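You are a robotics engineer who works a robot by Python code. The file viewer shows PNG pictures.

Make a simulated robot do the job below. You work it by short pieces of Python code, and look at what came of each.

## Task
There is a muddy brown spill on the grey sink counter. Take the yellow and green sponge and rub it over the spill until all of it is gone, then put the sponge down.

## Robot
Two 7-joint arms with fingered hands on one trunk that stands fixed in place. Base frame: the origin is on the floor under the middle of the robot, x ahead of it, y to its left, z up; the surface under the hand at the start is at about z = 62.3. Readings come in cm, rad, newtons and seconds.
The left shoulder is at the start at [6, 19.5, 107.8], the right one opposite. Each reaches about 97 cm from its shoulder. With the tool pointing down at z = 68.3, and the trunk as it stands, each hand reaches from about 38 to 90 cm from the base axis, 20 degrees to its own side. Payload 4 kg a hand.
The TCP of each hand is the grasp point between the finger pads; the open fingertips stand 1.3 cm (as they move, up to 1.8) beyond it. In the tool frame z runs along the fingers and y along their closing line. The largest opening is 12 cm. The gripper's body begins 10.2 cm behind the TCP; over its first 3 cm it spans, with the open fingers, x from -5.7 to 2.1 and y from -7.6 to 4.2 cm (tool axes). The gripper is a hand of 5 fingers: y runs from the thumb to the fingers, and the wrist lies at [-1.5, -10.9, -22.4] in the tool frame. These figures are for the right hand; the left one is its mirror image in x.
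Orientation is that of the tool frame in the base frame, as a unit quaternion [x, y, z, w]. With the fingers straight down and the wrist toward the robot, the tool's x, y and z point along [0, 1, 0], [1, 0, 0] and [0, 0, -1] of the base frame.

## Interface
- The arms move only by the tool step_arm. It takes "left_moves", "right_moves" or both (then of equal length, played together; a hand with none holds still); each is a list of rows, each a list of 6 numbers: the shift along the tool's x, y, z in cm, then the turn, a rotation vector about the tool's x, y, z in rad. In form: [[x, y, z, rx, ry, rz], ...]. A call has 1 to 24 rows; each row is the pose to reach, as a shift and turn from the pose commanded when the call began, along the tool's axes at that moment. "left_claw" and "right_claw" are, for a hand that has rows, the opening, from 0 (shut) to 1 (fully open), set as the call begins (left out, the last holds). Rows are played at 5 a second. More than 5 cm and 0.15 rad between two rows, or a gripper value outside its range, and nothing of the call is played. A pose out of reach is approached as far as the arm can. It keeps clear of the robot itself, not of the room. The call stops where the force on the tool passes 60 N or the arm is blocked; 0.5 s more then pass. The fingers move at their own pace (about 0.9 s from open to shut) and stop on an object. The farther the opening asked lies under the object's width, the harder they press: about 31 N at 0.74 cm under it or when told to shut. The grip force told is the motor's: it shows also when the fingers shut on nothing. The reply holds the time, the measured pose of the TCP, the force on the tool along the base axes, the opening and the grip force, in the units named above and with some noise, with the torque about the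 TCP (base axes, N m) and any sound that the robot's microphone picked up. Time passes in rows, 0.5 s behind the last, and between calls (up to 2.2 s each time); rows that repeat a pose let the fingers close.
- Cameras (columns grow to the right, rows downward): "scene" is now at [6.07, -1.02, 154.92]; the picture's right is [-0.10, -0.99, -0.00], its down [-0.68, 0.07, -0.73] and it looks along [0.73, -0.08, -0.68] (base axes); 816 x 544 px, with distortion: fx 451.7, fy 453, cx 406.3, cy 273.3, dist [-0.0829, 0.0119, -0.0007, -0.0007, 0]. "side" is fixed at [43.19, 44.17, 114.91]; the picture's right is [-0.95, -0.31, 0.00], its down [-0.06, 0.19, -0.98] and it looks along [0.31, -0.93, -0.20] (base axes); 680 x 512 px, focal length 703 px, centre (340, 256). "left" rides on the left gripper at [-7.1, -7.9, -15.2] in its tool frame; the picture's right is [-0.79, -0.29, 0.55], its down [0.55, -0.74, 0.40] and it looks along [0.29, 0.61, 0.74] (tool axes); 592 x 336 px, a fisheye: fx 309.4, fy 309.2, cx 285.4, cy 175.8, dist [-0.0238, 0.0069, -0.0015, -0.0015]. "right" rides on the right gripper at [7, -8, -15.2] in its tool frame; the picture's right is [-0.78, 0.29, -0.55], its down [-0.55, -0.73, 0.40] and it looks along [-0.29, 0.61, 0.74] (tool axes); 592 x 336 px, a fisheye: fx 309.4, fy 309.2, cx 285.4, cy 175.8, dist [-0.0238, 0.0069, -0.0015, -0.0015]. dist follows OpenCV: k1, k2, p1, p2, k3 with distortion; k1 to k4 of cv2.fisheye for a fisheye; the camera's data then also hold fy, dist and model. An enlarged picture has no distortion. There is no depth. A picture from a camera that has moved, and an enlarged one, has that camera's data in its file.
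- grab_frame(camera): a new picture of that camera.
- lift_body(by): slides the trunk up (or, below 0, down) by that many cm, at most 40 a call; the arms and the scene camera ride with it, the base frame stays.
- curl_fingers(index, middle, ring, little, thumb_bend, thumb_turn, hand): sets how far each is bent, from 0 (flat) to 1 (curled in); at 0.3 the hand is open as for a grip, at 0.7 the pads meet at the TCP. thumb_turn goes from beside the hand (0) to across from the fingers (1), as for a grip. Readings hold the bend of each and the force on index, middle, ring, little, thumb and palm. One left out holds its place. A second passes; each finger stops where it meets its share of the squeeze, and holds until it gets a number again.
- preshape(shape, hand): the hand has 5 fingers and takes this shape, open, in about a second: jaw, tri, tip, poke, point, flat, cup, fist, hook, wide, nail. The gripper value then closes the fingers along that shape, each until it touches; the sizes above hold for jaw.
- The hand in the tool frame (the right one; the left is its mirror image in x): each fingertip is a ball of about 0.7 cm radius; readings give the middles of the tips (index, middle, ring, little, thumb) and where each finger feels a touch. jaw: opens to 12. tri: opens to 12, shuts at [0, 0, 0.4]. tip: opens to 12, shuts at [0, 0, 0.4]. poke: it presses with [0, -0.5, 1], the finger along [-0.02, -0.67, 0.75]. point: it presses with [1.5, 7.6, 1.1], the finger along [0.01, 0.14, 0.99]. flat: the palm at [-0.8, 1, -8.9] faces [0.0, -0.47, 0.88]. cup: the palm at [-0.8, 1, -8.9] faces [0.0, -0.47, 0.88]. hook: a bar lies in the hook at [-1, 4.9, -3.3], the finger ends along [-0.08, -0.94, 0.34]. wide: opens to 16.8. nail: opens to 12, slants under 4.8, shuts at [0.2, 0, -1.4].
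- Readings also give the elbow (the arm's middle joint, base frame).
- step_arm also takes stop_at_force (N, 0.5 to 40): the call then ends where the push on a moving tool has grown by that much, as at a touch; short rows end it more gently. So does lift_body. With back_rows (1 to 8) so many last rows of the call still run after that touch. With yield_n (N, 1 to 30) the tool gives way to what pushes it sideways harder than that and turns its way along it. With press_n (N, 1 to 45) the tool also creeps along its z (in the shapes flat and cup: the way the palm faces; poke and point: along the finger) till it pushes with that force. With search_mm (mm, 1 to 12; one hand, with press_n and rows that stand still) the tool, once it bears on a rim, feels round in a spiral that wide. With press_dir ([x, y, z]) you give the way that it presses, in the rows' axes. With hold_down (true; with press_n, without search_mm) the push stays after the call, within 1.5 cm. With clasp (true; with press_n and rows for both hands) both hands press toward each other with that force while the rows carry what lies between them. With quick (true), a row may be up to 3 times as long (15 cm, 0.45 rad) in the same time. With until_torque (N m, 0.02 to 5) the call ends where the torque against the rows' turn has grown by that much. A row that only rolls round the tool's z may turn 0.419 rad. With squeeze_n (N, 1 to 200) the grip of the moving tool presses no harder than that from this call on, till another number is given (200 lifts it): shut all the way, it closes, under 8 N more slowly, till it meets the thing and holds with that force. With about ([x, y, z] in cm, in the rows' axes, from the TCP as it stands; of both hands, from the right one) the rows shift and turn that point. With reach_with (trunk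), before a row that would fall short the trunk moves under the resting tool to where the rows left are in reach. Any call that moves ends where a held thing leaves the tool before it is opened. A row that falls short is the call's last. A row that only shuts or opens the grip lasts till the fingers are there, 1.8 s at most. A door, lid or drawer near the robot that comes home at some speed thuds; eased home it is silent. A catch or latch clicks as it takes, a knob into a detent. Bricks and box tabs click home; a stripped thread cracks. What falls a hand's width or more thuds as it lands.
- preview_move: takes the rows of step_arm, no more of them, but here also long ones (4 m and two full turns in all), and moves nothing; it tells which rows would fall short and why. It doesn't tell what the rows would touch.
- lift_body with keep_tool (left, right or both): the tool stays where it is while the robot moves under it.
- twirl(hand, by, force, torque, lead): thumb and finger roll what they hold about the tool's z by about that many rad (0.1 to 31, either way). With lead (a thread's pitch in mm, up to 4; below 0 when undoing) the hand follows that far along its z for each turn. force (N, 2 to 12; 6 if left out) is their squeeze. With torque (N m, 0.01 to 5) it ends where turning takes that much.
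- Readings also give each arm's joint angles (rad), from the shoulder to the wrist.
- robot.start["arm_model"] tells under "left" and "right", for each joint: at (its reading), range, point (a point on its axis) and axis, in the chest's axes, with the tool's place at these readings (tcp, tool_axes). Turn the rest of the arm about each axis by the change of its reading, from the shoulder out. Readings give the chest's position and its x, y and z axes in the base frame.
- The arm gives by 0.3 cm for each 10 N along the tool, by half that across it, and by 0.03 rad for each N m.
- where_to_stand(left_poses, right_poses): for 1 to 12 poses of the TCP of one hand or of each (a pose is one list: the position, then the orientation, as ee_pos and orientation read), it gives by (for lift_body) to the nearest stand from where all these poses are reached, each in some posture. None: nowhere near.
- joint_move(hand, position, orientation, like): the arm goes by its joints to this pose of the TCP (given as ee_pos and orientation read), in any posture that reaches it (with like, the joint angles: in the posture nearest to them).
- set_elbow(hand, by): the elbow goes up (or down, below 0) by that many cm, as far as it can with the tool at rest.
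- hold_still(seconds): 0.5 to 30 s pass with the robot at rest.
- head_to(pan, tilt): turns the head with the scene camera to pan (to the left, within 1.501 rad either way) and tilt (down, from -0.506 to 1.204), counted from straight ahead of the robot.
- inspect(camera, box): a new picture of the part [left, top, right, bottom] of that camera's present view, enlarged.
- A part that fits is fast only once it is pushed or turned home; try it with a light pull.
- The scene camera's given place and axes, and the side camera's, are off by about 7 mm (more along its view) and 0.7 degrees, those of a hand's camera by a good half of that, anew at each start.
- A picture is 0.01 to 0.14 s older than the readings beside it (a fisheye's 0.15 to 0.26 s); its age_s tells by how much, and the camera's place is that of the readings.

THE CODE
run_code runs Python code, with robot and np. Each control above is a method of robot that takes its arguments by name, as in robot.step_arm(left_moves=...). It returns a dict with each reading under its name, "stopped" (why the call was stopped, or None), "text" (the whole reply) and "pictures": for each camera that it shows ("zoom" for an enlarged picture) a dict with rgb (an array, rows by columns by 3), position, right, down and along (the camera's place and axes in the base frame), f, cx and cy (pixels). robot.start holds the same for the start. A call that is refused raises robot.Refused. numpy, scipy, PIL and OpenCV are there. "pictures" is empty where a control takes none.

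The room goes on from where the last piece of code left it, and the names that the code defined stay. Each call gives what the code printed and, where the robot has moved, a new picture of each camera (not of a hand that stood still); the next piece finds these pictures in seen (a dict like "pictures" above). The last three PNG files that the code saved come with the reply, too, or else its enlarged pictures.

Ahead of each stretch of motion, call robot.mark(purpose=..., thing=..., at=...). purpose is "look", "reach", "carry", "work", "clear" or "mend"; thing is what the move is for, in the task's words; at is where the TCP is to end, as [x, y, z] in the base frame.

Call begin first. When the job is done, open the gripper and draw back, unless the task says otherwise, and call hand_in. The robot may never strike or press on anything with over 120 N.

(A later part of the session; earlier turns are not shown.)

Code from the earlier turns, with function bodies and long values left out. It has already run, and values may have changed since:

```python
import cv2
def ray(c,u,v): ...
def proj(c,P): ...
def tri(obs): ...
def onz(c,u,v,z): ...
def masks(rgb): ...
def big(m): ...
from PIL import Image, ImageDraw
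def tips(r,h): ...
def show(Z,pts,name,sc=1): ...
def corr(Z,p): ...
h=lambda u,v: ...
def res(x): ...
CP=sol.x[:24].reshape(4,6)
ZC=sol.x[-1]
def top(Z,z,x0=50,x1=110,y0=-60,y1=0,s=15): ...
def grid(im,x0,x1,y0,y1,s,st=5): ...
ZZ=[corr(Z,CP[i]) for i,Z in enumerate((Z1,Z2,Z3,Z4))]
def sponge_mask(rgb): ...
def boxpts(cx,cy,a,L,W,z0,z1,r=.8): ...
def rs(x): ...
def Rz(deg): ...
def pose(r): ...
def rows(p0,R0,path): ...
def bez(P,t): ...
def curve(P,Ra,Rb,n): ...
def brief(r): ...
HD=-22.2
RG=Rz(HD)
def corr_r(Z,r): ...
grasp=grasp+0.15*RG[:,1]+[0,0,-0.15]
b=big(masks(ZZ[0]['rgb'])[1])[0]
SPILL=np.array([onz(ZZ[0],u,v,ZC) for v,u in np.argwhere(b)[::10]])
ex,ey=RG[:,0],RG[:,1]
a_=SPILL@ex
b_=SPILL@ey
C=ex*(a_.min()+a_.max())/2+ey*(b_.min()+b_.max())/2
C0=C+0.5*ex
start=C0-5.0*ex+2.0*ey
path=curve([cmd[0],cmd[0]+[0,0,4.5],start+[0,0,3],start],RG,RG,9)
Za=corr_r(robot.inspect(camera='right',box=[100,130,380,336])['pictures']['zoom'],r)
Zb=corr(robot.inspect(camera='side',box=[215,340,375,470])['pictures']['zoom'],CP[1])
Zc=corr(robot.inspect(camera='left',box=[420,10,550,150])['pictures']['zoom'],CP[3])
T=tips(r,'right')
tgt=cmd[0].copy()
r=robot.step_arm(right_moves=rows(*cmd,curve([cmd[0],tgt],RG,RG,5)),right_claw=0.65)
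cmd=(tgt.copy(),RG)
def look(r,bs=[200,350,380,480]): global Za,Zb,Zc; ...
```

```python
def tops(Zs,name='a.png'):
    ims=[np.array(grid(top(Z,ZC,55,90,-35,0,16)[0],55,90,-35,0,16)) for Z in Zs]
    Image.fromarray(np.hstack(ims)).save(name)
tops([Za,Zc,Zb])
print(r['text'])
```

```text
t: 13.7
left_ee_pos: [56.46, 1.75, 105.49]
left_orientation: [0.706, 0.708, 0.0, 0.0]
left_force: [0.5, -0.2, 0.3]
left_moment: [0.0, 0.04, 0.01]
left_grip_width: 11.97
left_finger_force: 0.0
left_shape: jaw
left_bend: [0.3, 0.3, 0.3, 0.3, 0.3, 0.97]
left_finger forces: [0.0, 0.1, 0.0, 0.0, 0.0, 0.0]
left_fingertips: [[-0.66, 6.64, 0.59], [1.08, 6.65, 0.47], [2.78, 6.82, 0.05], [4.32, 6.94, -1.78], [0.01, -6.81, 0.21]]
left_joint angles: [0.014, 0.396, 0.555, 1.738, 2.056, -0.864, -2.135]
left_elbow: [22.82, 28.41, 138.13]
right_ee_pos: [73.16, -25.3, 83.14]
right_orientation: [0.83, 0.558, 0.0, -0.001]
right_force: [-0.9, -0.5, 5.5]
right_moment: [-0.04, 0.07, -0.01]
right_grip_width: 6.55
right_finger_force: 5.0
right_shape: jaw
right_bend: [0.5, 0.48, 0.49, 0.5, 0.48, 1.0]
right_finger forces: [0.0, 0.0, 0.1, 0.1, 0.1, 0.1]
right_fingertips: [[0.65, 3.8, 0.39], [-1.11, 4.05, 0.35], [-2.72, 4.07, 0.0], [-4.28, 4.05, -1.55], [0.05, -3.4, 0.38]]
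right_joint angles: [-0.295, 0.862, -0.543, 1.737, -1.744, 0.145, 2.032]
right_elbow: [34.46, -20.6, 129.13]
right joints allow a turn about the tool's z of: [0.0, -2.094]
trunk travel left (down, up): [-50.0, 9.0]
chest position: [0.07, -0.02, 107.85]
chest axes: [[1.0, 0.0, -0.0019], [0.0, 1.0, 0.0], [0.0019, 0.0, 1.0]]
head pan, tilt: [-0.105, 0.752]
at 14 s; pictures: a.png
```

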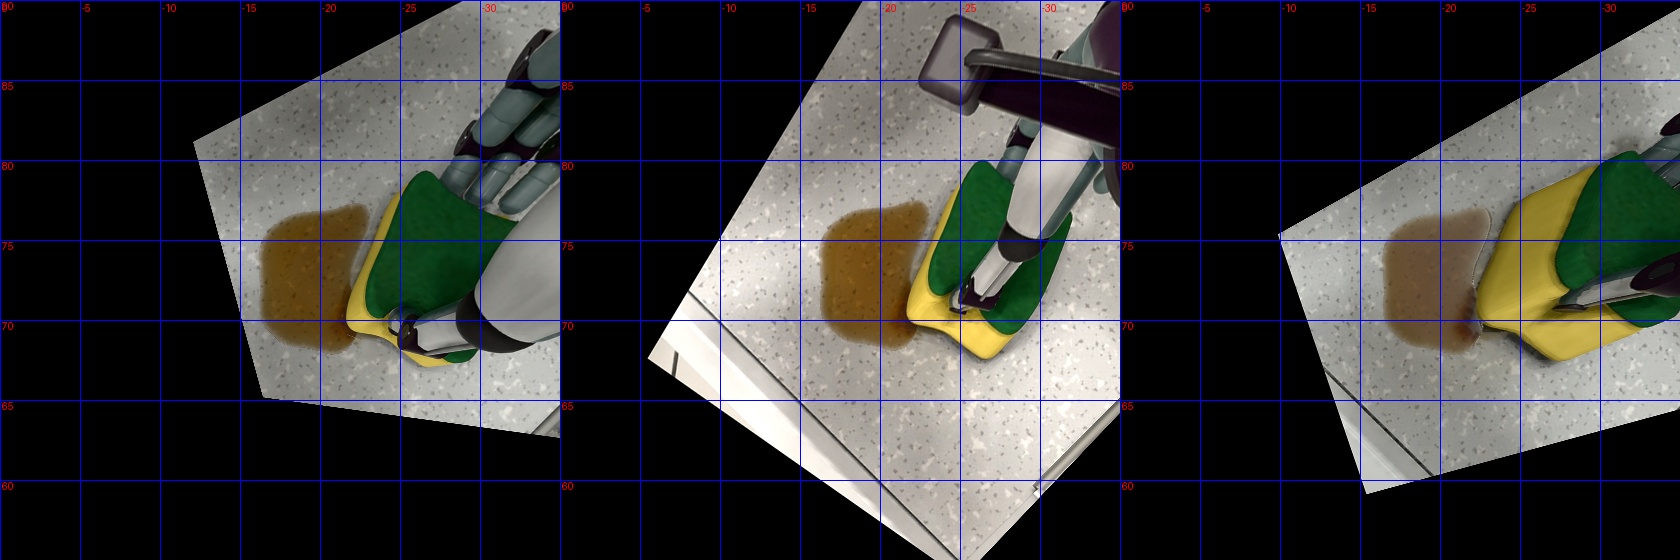

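```python
p=cmd[0].copy();n=16;path=[]
for i in range(1,n+1):
    path.append((p+np.array([0.3,4.5,0])*i/n-2.2*np.sin(2*np.pi*i/8)*ey,RG))
rw=rows(*cmd,path);print(robot.preview_move(right_moves=rw)['text'])
robot.mark(purpose='work',thing='muddy brown spill',at=[float(x) for x in path[-1][0]])
r=robot.step_arm(right_moves=rw);brief(r);print(r['right_joint angles']);cmd=path[-1]
look(r)
```

```text
every row is in reach
right fingertips at the last pose, as now bent (base frame): [[77.2, -21.8, 82.5], [76.7, -23.4, 82.5], [75.8, -24.9, 82.9], [75.2, -26.3, 84.4], [69.7, -19.3, 82.5]]
t 17.8
stopped None
right_ee_pos [73.49, -21.13, 83.18]
right_orientation [0.831, 0.557, 0.001, 0.002]
right_force [1.9, -1.8, 4.9]
right_moment [-0.08, -0.03, 0.03]
right_grip_width 6.54
right_finger_force 0.1
right_finger forces [0.0, 0.2, 0.1, 0.0, 0.1, 0.0]
right_fingertips [[0.62, 4.13, 0.53], [-1.11, 4.05, 0.35], [-2.85, 3.7, 0.05], [-4.26, 3.68, -1.42], [0.02, -4.07, 0.47]]
right_elbow [34.45, -18.37, 129.25]
[-0.349, 0.888, -0.501, 1.73, -1.628, 0.216, 1.976]
at 18 s; pictures: scene, right, side, 033_zoom.png, 034_zoom.png, 035_zoom.png
```

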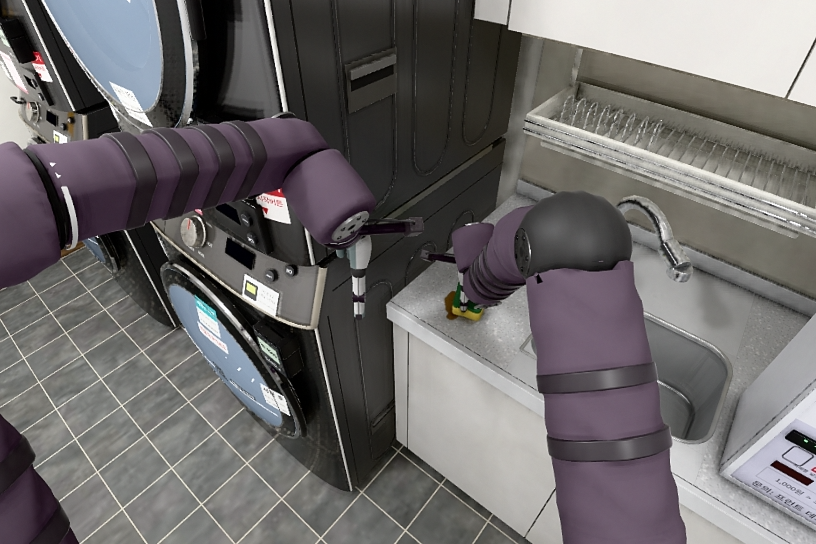

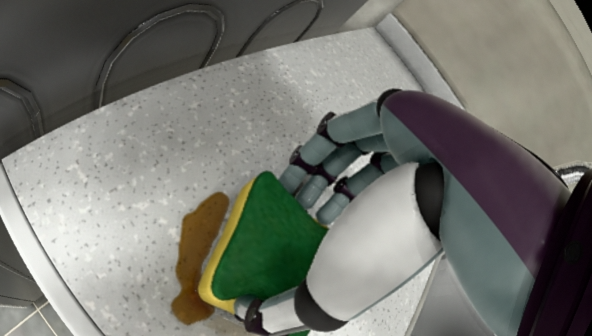

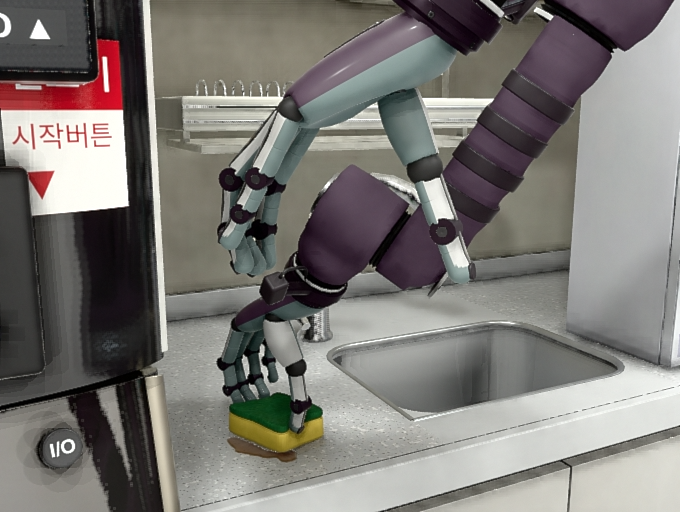

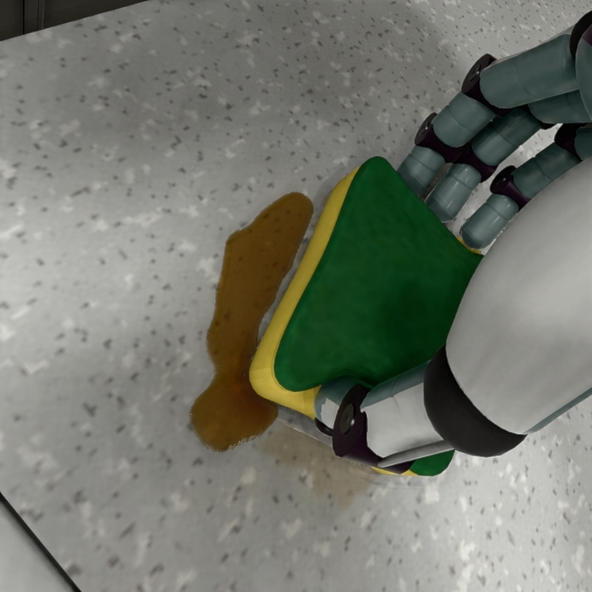

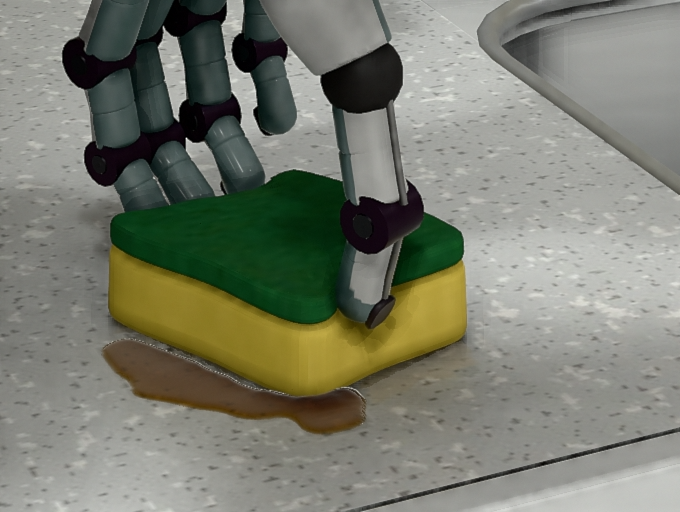

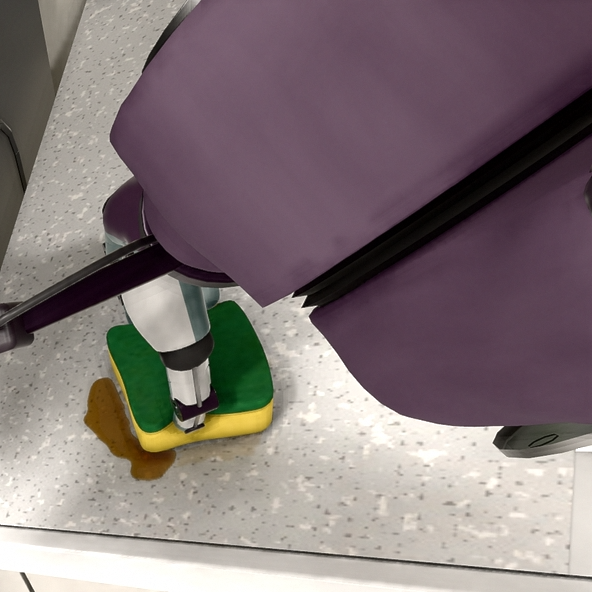

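```python
tops([Za,Zc,Zb])
b=big(masks(Za['rgb'])[1])[0];P=np.array([onz(Za,u,v,ZC) for v,u in np.argwhere(b)[::5]])
print(P.min(0),P.max(0),'gap to front edge',((P[:,0]-P[:,1]).min()-79.8)/2**.5)
print('tool frame',((P-cmd[0])@ex).min(),((P-cmd[0])@ex).max(),((P-cmd[0])@ey).min(),((P-cmd[0])@ey).max())
for uv in ((252,385),(355,168),(410,476)): print((onz(Za,*uv,ZC)-cmd[0])@RG)
```

```text
[ 68.3  -19.41  80.3 ] [ 77.03 -15.97  80.3 ] gap to front edge 3.653362832973863
tool frame 0.6582041746664895 4.773577235457025 -6.2789100827135735 2.5548929256396877
[ 1.76 -4.3   2.5 ]
[1.76 5.06 2.5 ]
[-4.84 -4.69  2.5 ]
at 18 s; pictures: a.png
```

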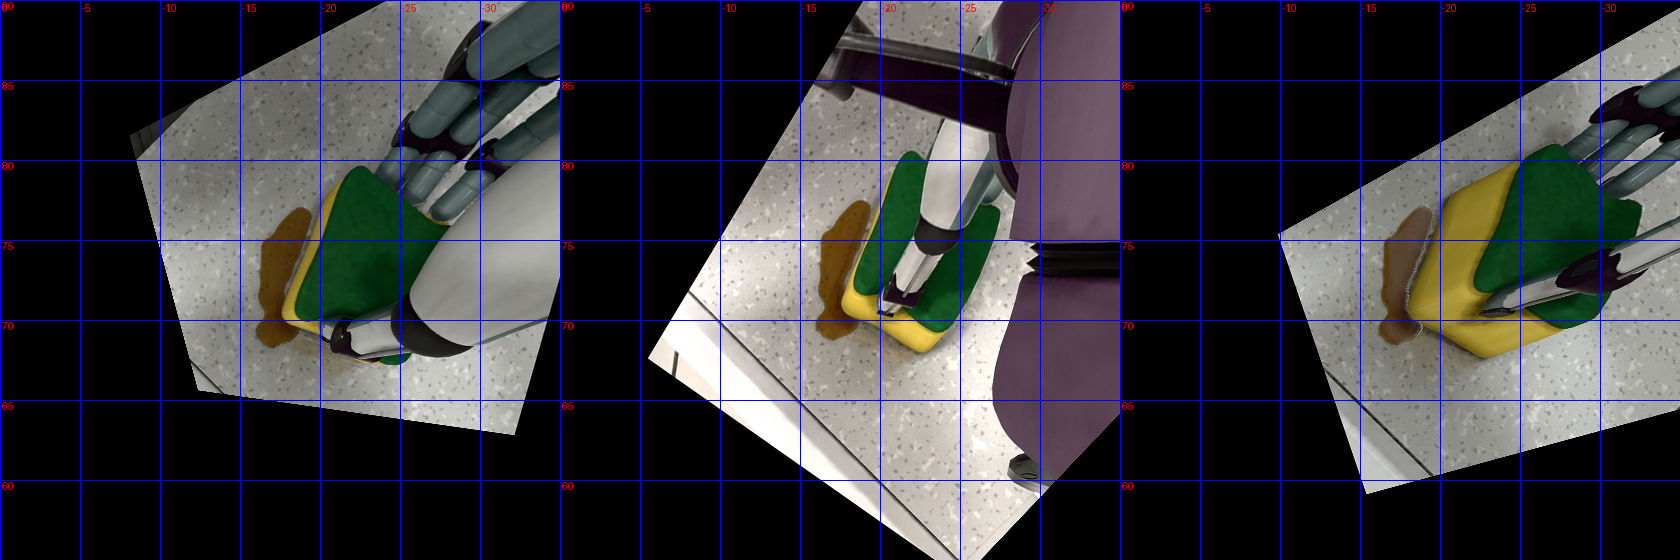

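```python
R2=Rz(-13);ex2,ey2=R2[:,0],R2[:,1]
a2=SPILL@ex2;b2=SPILL@ey2;print(a2.min(),a2.max(),b2.min(),b2.max())
aL=a2.max()-1.8+1.3;aR=a2.min()-1.0;bm=(b2.min()+b2.max())/2-0.4
p=cmd[0].copy();a0=p@ex2;b0=p@ey2;print(a0,b0,aL,aR,bm)
def sm(t): t=min(max(t,0),1);return t*t*(3-2*t)
pathA=[];
for i in range(1,23):
    a=a0+(aL-a0)*sm(i/11);b=b0+(bm-b0)*sm(i/4)-2.9*np.sin(2*np.pi*i/8)
    pathA.append((a*ex2+b*ey2+[0,0,82.8],Rz(HD+(-13-HD)*sm(i/8))))
pathB=[]
for i in range(1,25):
    a=aL+(aR-aL)*(i/24);b=bm+2.9*np.cos(2*np.pi*i/8)
    pathB.append((a*ex2+b*ey2+[0,0,82.8],R2))
print(np.array([q for q,_ in pathA+pathB]))
print(robot.preview_move(right_moves=rows(*cmd,pathA))['text'])
robot.mark(purpose='work',thing='muddy brown spill',at=[float(x) for x in pathB[-1][0]])
r=robot.step_arm(right_moves=rows(*cmd,pathA));brief(r);print(r['right_joint angles'],r['left_force']);cmd=pathA[-1]
if r['stopped'] is None and 2<r['right_force'][2]<15 and np.linalg.norm(r['left_force'])<3:
    r=robot.step_arm(right_moves=rows(*cmd,pathB));brief(r);print(r['right_joint angles']);cmd=pathB[-1]
look(r)
```

```text
-8.072481496181549 0.7176336551384443 70.433584026605 81.14707169170342
-3.921677347566662 76.24661053800712 0.21763365513844435 -9.072481496181549 75.39032785915421
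[[ 71.3  -20.39  82.8 ]
 [ 70.25 -19.87  82.8 ]
 [ 70.88 -19.61  82.8 ]
 [ 72.86 -19.57  82.8 ]
 [ 74.98 -19.5   82.8 ]
 [ 75.93 -19.14  82.8 ]
 [ 75.23 -18.42  82.8 ]
 [ 73.34 -17.48  82.8 ]
 [ 71.43 -16.64  82.8 ]
 [ 70.66 -16.19  82.8 ]
 [ 71.51 -16.29  82.8 ]
 [ 73.51 -16.75  82.8 ]
 [ 75.51 -17.21  82.8 ]
 [ 76.33 -17.4   82.8 ]
 [ 75.51 -17.21  82.8 ]
 [ 73.51 -16.75  82.8 ]
 [ 71.51 -16.29  82.8 ]
 [ 70.68 -16.09  82.8 ]
 [ 71.51 -16.29  82.8 ]
 [ 73.51 -16.75  82.8 ]
 [ 75.51 -17.21  82.8 ]
 [ 76.33 -17.4   82.8 ]
 [ 75.42 -17.59  82.8 ]
 [ 73.33 -17.5   82.8 ]
 [ 71.25 -17.42  82.8 ]
 [ 70.33 -17.6   82.8 ]
 [ 71.07 -18.17  82.8 ]
 [ 72.98 -19.01  82.8 ]
 [ 74.9  -19.85  82.8 ]
 [ 75.64 -20.42  82.8 ]
 [ 74.72 -20.6   82.8 ]
 [ 72.64 -20.52  82.8 ]
 [ 70.55 -20.43  82.8 ]
 [ 69.64 -20.62  82.8 ]
 [ 70.38 -21.19  82.8 ]
 [ 72.29 -22.03  82.8 ]
 [ 74.2  -22.87  82.8 ]
 [ 74.94 -23.43  82.8 ]
 [ 74.02 -23.62  82.8 ]
 [ 71.94 -23.54  82.8 ]
 [ 69.85 -23.45  82.8 ]
 [ 68.94 -23.64  82.8 ]
 [ 69.68 -24.21  82.8 ]
 [ 71.59 -25.04  82.8 ]
 [ 73.5  -25.88  82.8 ]
 [ 74.24 -26.45  82.8 ]]
every row is in reach
right fingertips at the last pose, as now bent (base frame): [[80.4, -17.6, 82.4], [80.1, -19.3, 82.5], [79.3, -20.9, 82.8], [78.9, -22.3, 84.4], [72.3, -16.4, 82.5]]
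t 22.6
stopped None
right_ee_pos [76.26, -17.22, 83.14]
right_orientation [0.784, 0.621, -0.001, -0.002]
right_force [-2.3, 0.8, 5.3]
right_moment [0.0, 0.13, 0.0]
right_grip_width 6.79
right_finger_force 1.1
right_finger forces [0.1, 0.1, 0.0, 0.0, 0.1, 0.0]
right_fingertips [[0.61, 3.99, 0.53], [-1.11, 4.05, 0.35], [-2.81, 4.27, 0.01], [-4.26, 3.68, -1.42], [-0.04, -4.41, 0.39]]
right_elbow [35.46, -18.96, 127.67]
[-0.279, 0.93, -0.347, 1.607, -1.464, 0.234, 1.655] [-0.4, -0.5, -0.7]
t 27.8
stopped None
right_ee_pos [73.94, -26.29, 83.08]
right_orientation [0.783, 0.622, -0.001, -0.003]
right_force [-1.6, 1.5, 3.6]
right_moment [0.02, 0.09, 0.02]
right_grip_width 6.82
right_finger_force 0.3
right_finger forces [0.0, 0.0, 0.0, 0.1, 0.0, 0.0]
right_fingertips [[0.61, 3.99, 0.53], [-1.11, 4.05, 0.35], [-2.69, 4.36, -0.04], [-4.26, 3.68, -1.42], [0.15, -4.45, 0.46]]
right_elbow [35.3, -14.14, 127.24]
[-0.469, 1.019, -0.864, 1.693, -1.372, -0.195, 1.709]
at 28 s; pictures: scene, right, side, 040_zoom.png, 041_zoom.png, 042_zoom.png
```

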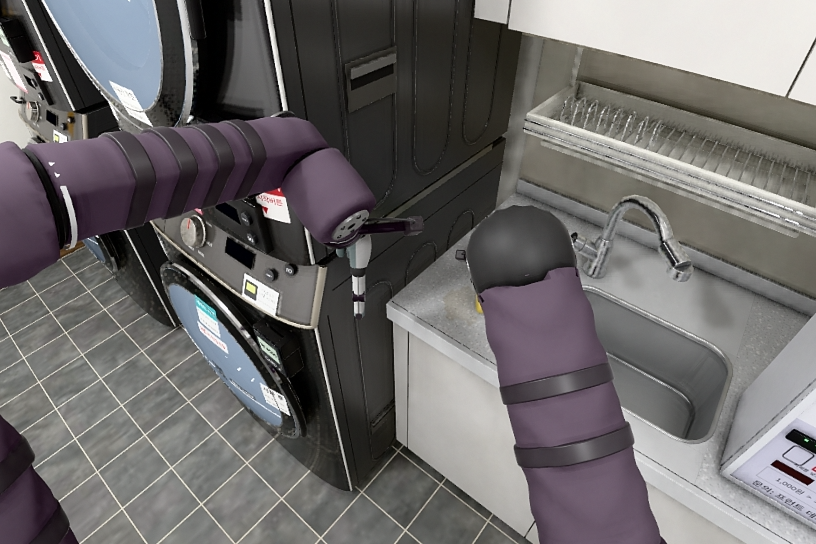

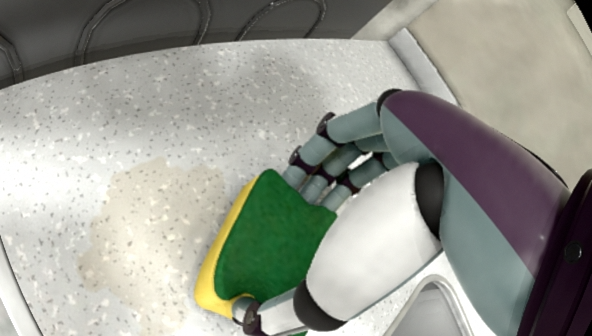

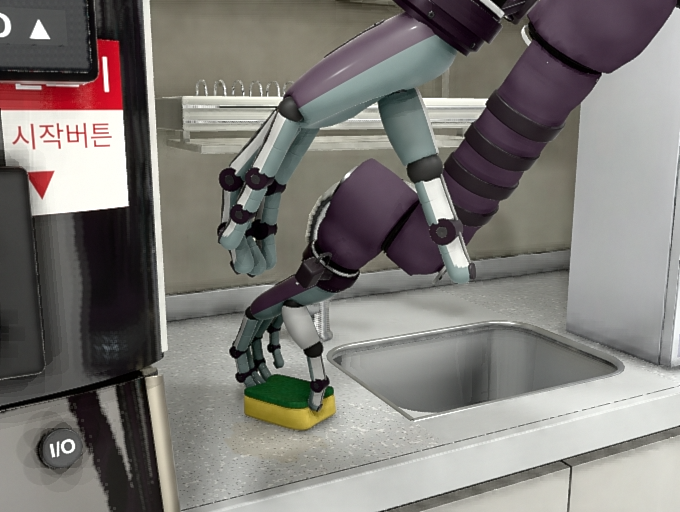

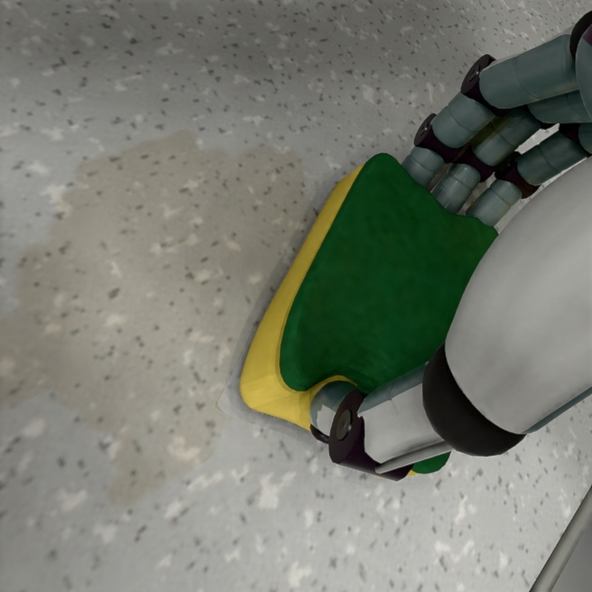

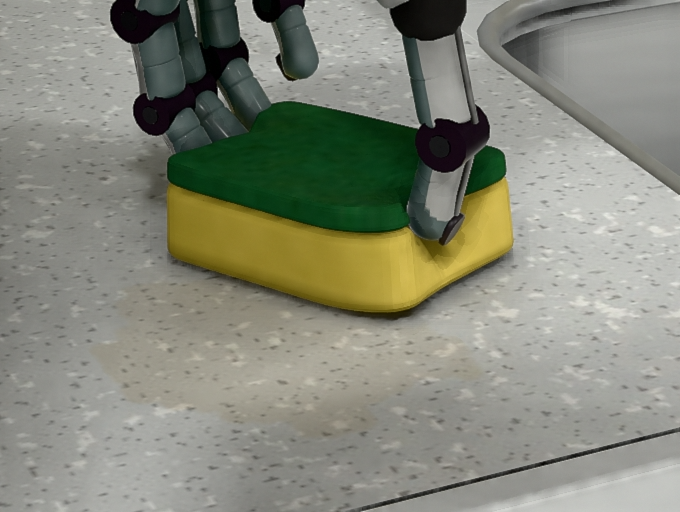

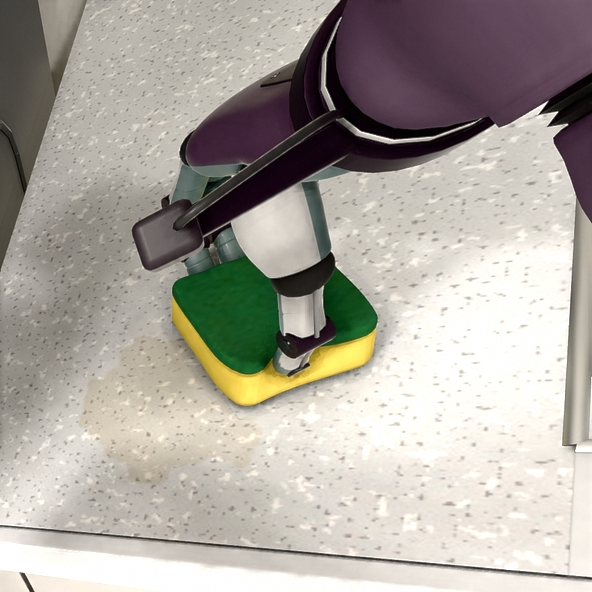

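```python
def stain(Zs,name='a.png'):
    out=[]
    for Z in Zs:
        im,X,Y=top(Z,ZC,60,85,-33,-8,20)
        f=cv2.GaussianBlur(im.astype(np.float32),(0,0),4)+1
        q=(f[...,0]-f[...,2])/f.sum(2)*3
        ok=(f.min(2)>40)&(np.abs(q)<.3)
        ref=np.median(q[ok&(np.hypot(X-72.7,Y+20.5)>7)&(np.hypot(X-72.7,Y+20.5)<10)])
        v=np.clip((q-ref+.03)/.18,0,1);c=cv2.applyColorMap((v*255).astype(np.uint8),cv2.COLORMAP_TURBO)[...,::-1].copy();c[~ok]=0
        ins=ok&(np.hypot(X-72.7,Y+19.5)<3);print('ref',round(float(ref),3),'stain',np.percentile(q[ins]-ref,[10,50,90]).round(3).tolist() if ins.any() else None)
        out.append(np.vstack([im,np.array(grid(c,60,85,-33,-8,20))]))
    Image.fromarray(np.hstack(out)).save(name)
stain([Za,Zc,Zb])
```

```text
ref 0.041 stain [0.063, 0.075, 0.084]
ref 0.073 stain [0.056, 0.068, 0.078]
ref 0.036 stain [0.068, 0.074, 0.093]
at 28 s; pictures: a.png
```

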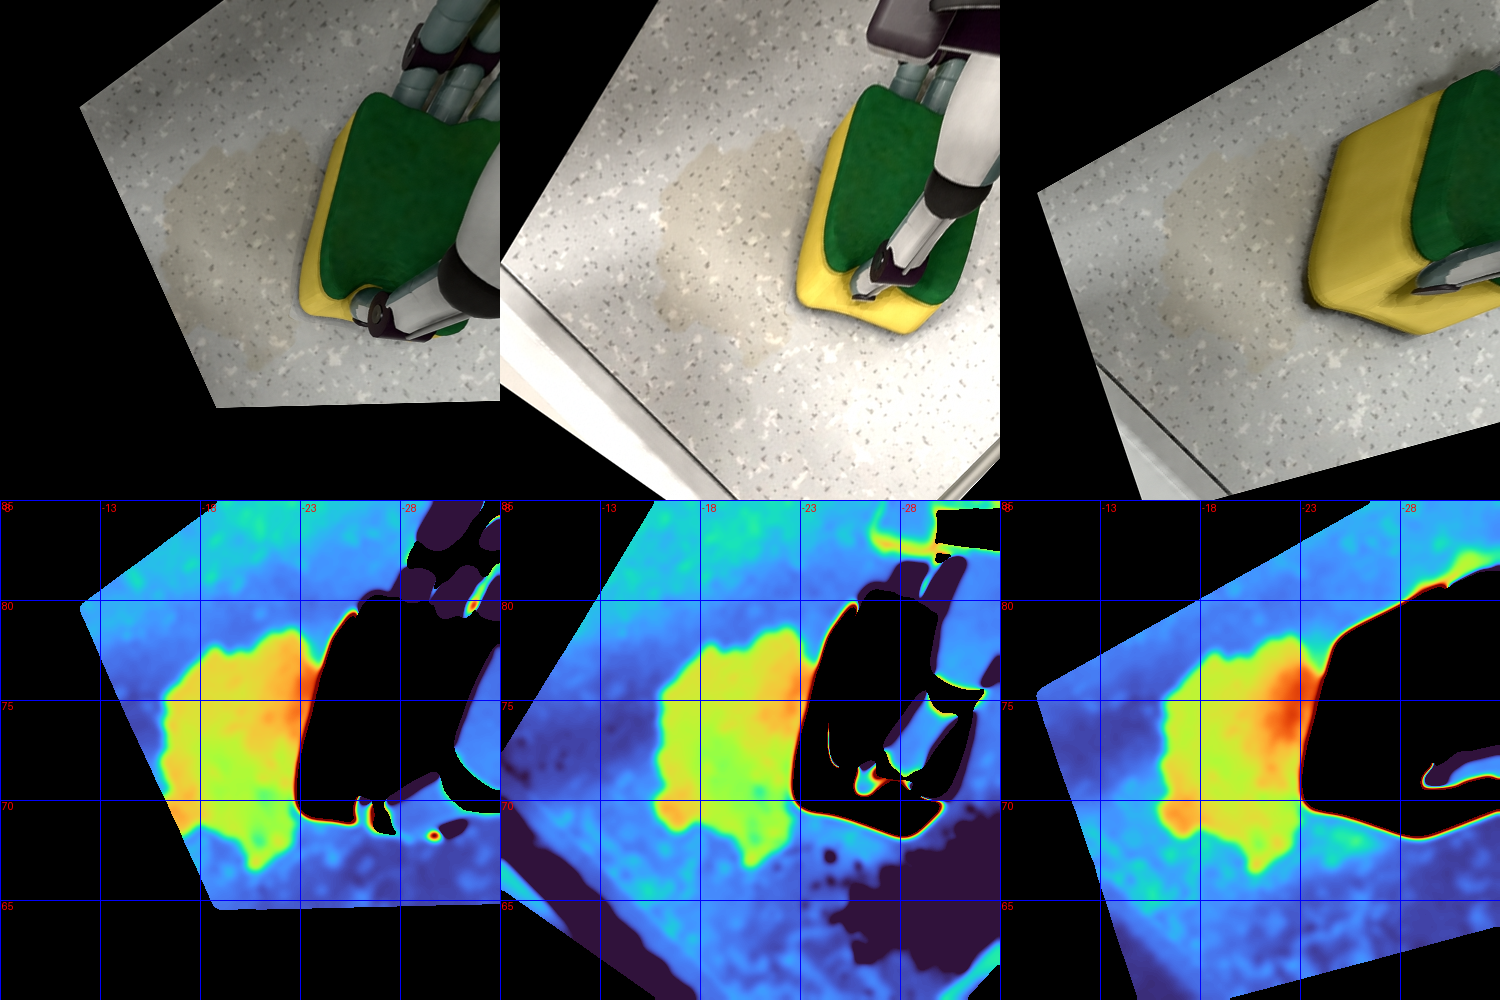

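```python
def clr(r):
    p,R=pose(r);w=p+R@[-1.5,-10.9,-22.4];e=np.array(r['right_elbow']);c=np.array([48.6,-5.45,120.7])
    t=np.clip((c-e)@(w-e)/((w-e)@(w-e)),0,1);return np.linalg.norm(e+t*(w-e)-c)
def rub(a1,z,n=24,per=8,amp=3.3,bmid=75.2):
    global cmd,r
    p=cmd[0];a0=p@ex2;b0=p@ey2;path=[]
    for i in range(1,n+1):
        b=bmid+amp*np.cos(2*np.pi*i/per)+(b0-bmid-amp)*(1-sm(i/3))
        path.append(((a0+(a1-a0)*i/n)*ex2+b*ey2+[0,0,p[2]+(z-p[2])*sm(i/4)],R2))
    robot.mark(purpose='work',thing='muddy brown spill',at=[float(x) for x in path[-1][0]])
    r=robot.step_arm(right_moves=rows(*cmd,path));cmd=path[-1]
    print(r['t'],r['stopped'],r['right_ee_pos'],r['right_force'],r['right_grip_width'],r['right_elbow'],r['right_joint angles'],'clr',round(clr(r),1),r['left_force'])
    return r['stopped'] is None and 2<r['right_force'][2]<20 and np.linalg.norm(r['left_force'])<3
print(clr(r))
ok=rub(-4.0,82.25,n=24)
if ok and clr(r)>11.8: ok=rub(0.4,82.25,n=24)
look(r)
```

```text
13.03674917197117
33.1 None [75.3, -21.33, 82.6] [-3.3, -0.1, 4.8] 6.91 [35.32, -16.24, 127.26] [-0.396, 0.976, -0.609, 1.642, -1.321, 0.03, 1.602] clr 12.7 [-0.6, 0.0, 0.9]
38.3 None [76.21, -17.08, 82.53] [-3.1, 0.4, 3.8] 6.98 [35.5, -16.78, 126.99] [-0.347, 0.97, -0.442, 1.592, -1.339, 0.176, 1.59] clr 11.4 [0.5, 0.6, 0.1]
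at 38 s; pictures: scene, right, side, 046_zoom.png, 047_zoom.png, 048_zoom.png
```

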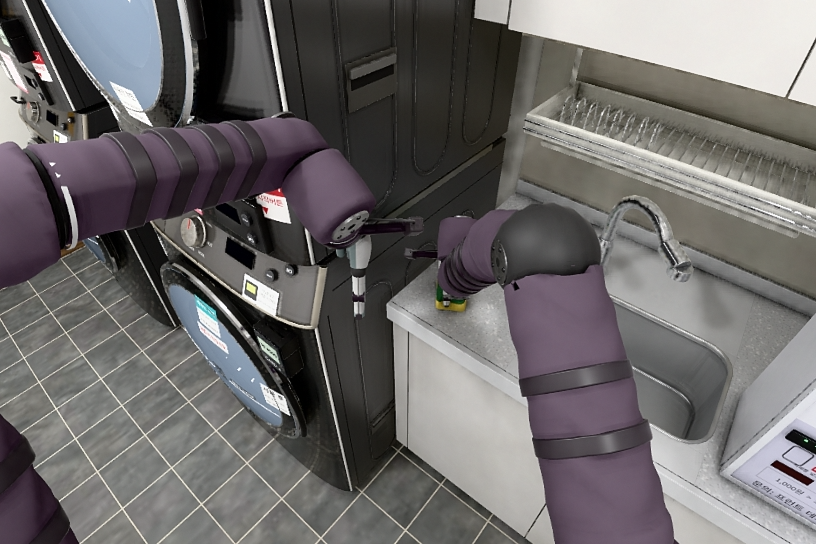

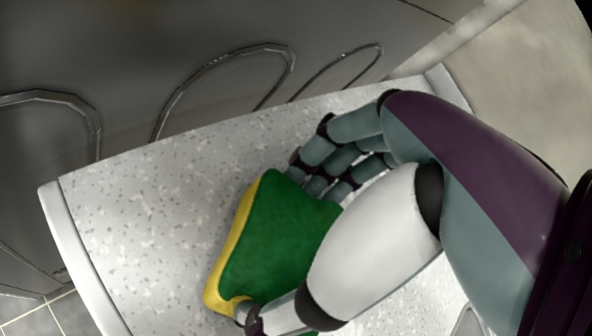

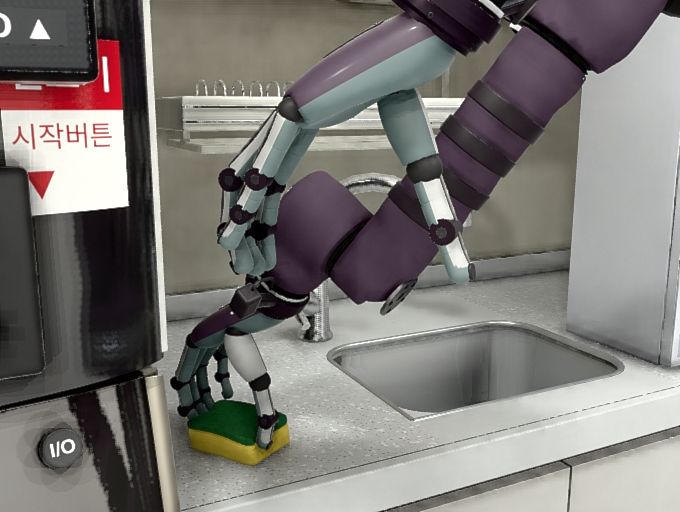

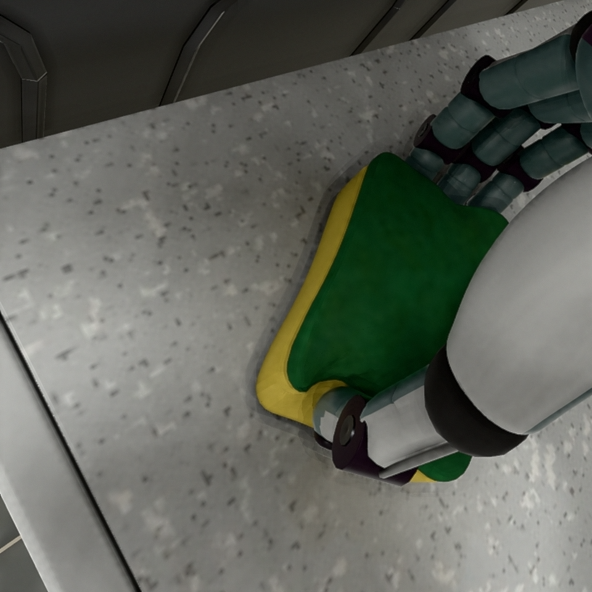

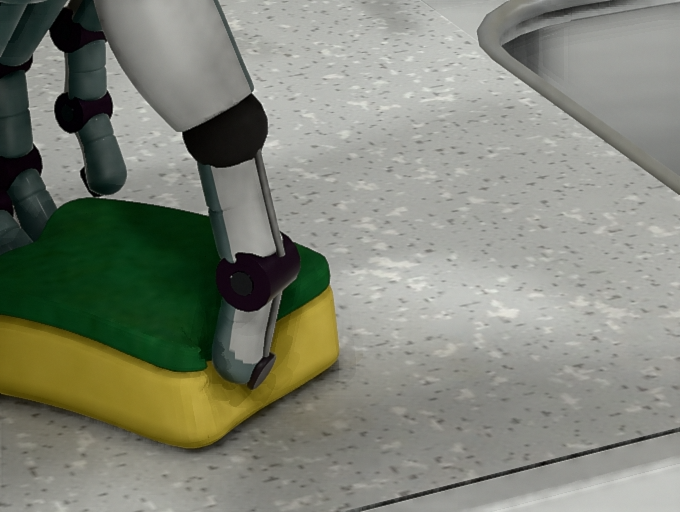

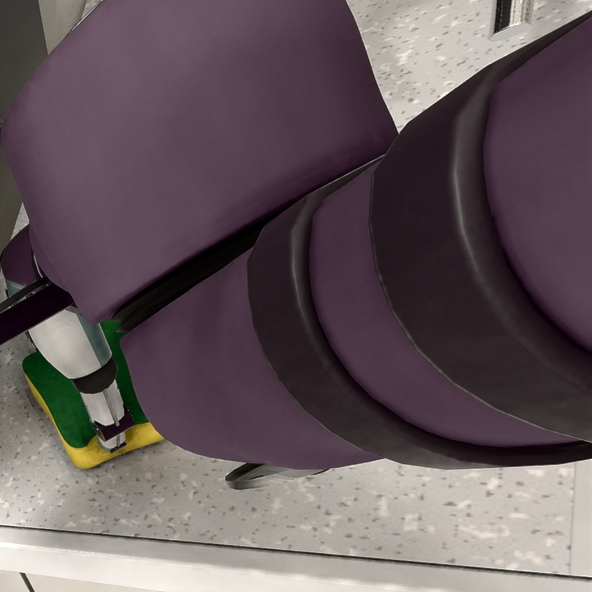

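```python
stain([Za,Zb]);print(r['right_fingertips'])
```

```text
ref 0.038 stain [-0.046, 0.004, 0.064]
ref 0.035 stain [-0.108, 0.017, 0.159]
[[0.61, 3.99, 0.53], [-1.11, 4.05, 0.35], [-2.68, 4.82, 0.0], [-4.26, 3.68, -1.42], [-0.07, -4.48, 0.35]]
at 38 s; pictures: a.png
```

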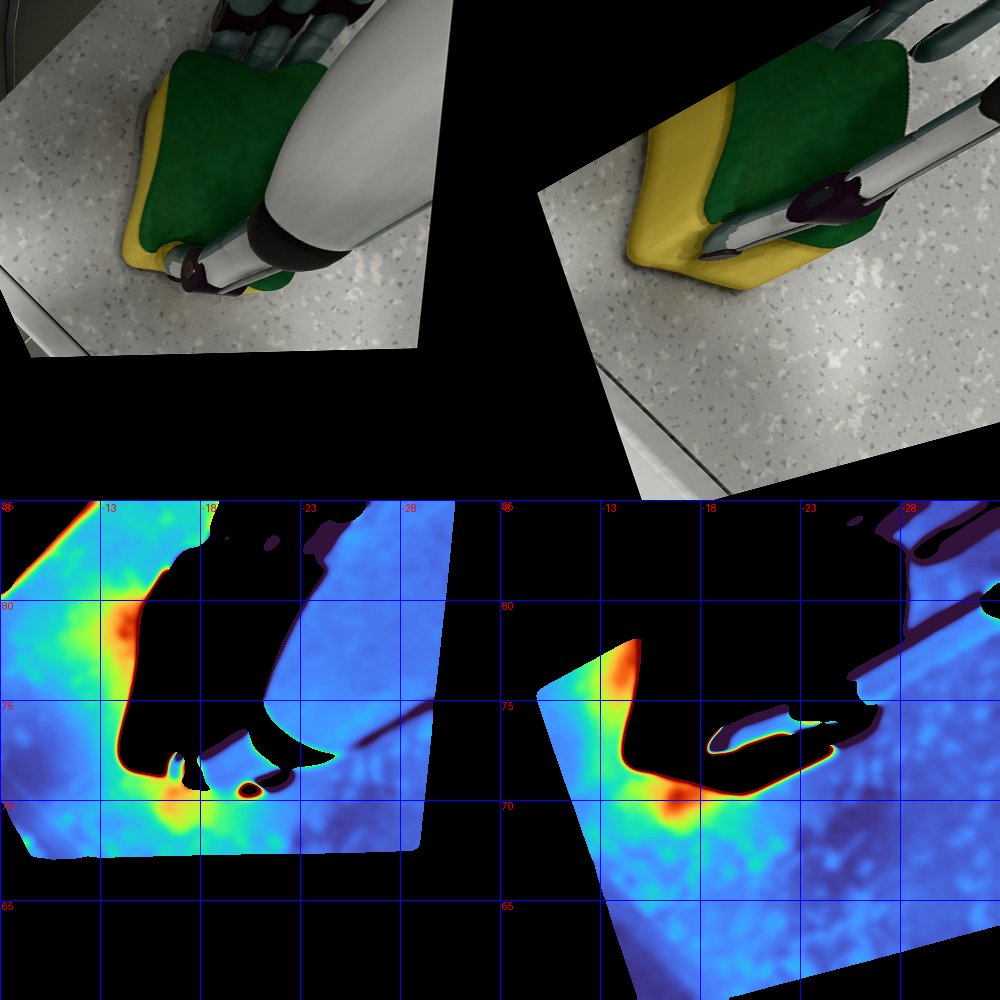

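```python
ok=rub(-1.5,82.2,n=16,amp=3.6,bmid=74.8)
if ok: ok=rub(-10.0,82.2,n=24,amp=3.5,bmid=75.1)
look(r);stain([Za,Zc,Zb])
```

```text
42.1 None [75.86, -18.76, 82.48] [-2.7, 2.4, 5.6] 6.97 [35.59, -16.76, 126.84] [-0.363, 0.967, -0.506, 1.616, -1.349, 0.119, 1.611] clr 12.1 [-0.4, -0.2, -0.3]
47.4 None [74.0, -27.26, 82.35] [-3.8, 2.2, 6.5] 6.93 [35.65, -14.88, 126.6] [-0.44, 1.026, -0.848, 1.681, -1.332, -0.197, 1.658] clr 13.7 [-0.6, 0.3, -0.6]
ref 0.038 stain [-0.004, 0.001, 0.014]
ref 0.077 stain [-0.007, -0.001, 0.014]
ref 0.034 stain [-0.002, 0.007, 0.027]
at 47 s; pictures: scene, right, side, a.png
```

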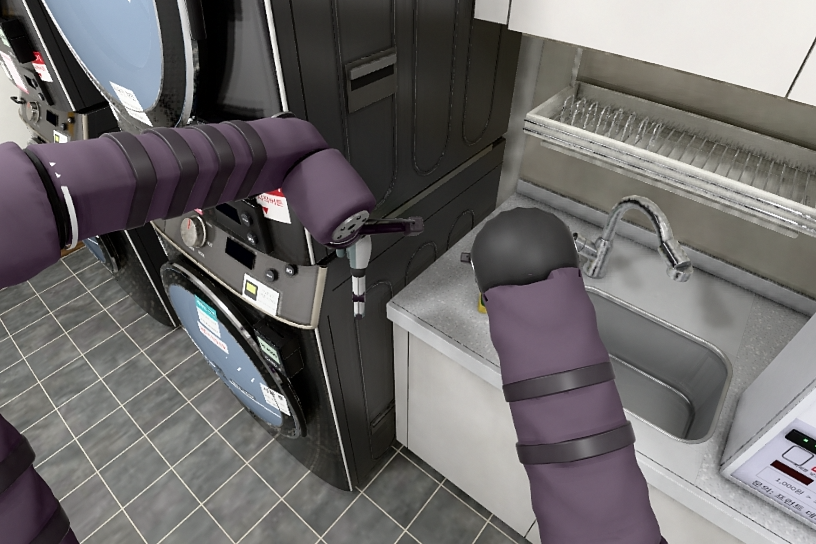

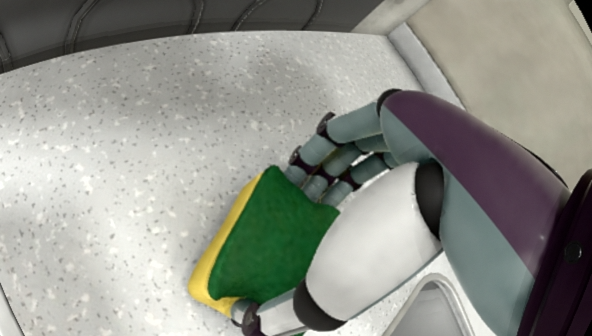

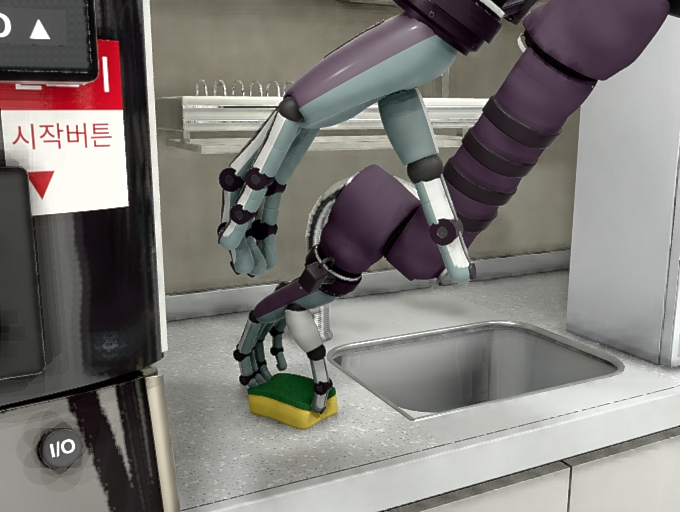

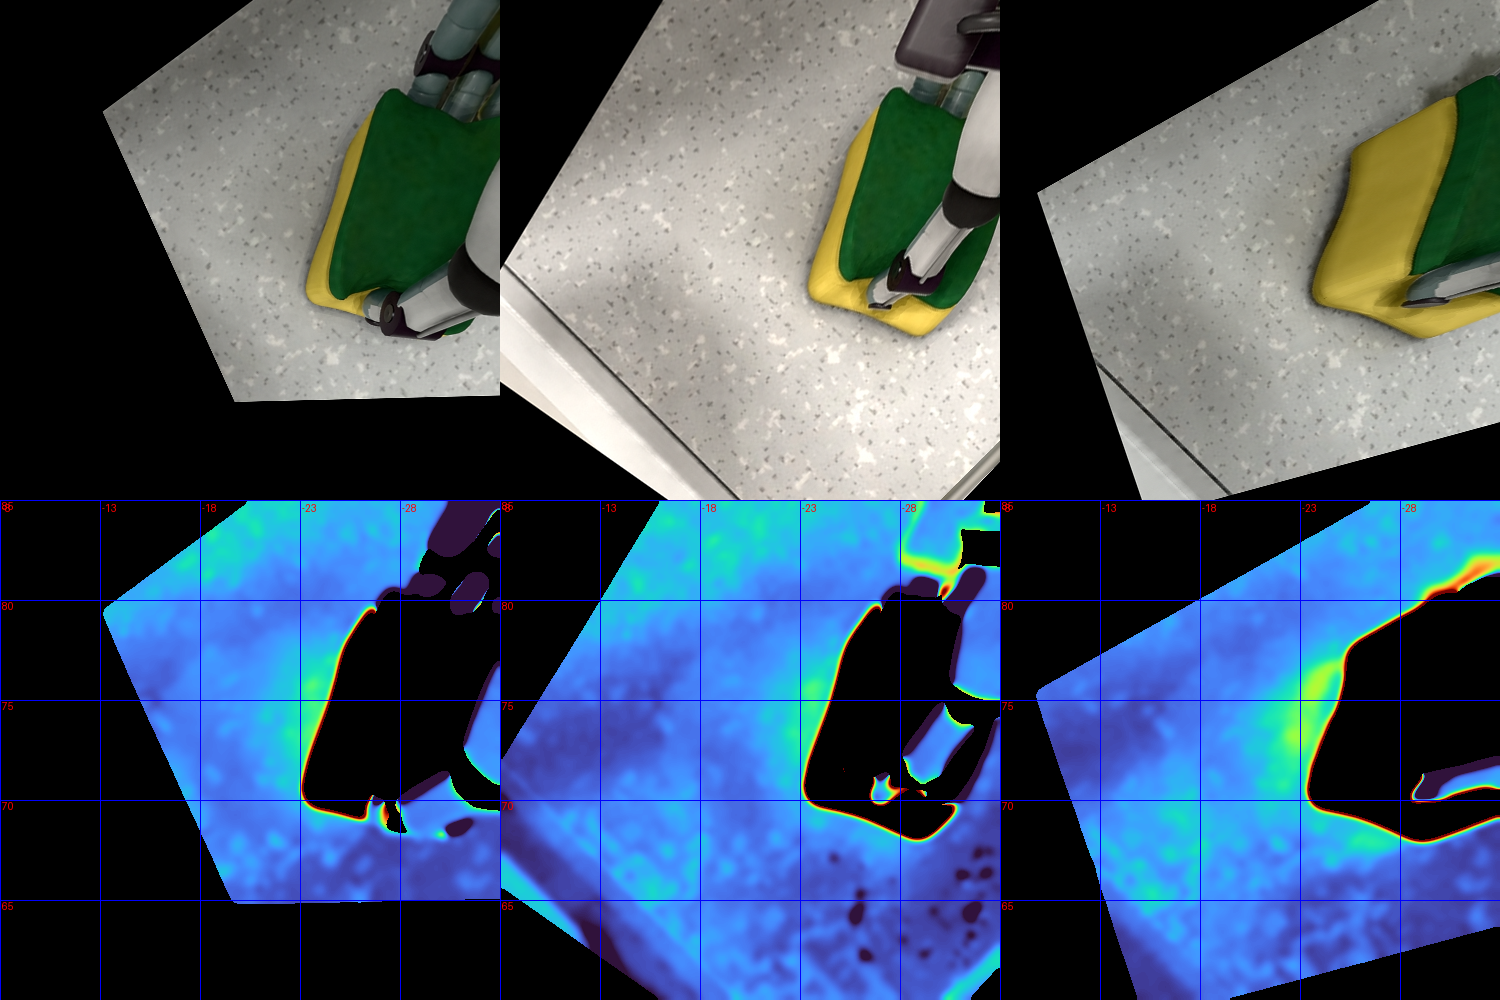

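```python
put=np.array([82.3,-32.1,82.6])
path=curve([cmd[0],cmd[0]+[0,0,5],put+[0,0,5],put],R2,R2,11)
rw=rows(*cmd,path);pv=robot.preview_move(right_moves=rw)['text'];print(pv)
if pv.startswith('every row'):
    robot.mark(purpose='carry',thing='yellow and green sponge',at=[float(x) for x in put])
    r=robot.step_arm(right_moves=rw);brief(r);cmd=path[-1]
    look(r,[170,320,380,480]);stain([Zc,Zb])
    Image.fromarray(Zb['rgb']).save('b.png')
```

```text
every row is in reach
right fingertips at the last pose, as now bent (base frame): [[86.3, -32.3, 82.2], [86.0, -34.0, 82.3], [86.4, -35.7, 82.7], [84.9, -37.0, 84.2], [77.9, -30.9, 82.3]]
t 50.0
stopped None
right_ee_pos [82.17, -31.94, 82.9]
right_orientation [0.782, 0.623, -0.002, -0.003]
right_force [-1.5, 2.2, 6.0]
right_moment [0.03, 0.18, 0.01]
right_grip_width 6.89
right_finger_force 0.6
right_finger forces [0.0, 0.0, 0.0, 0.0, 0.0, 0.0]
right_fingertips [[0.56, 4.15, 0.49], [-1.13, 4.08, 0.49], [-2.68, 4.82, 0.0], [-4.26, 3.68, -1.42], [0.08, -4.4, 0.43]]
right_elbow [39.41, -17.51, 118.92]
ref 0.077 stain [-0.011, -0.008, -0.002]
ref 0.033 stain [-0.008, -0.005, -0.001]
at 50 s; pictures: scene, right, side, a.png, b.png
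```

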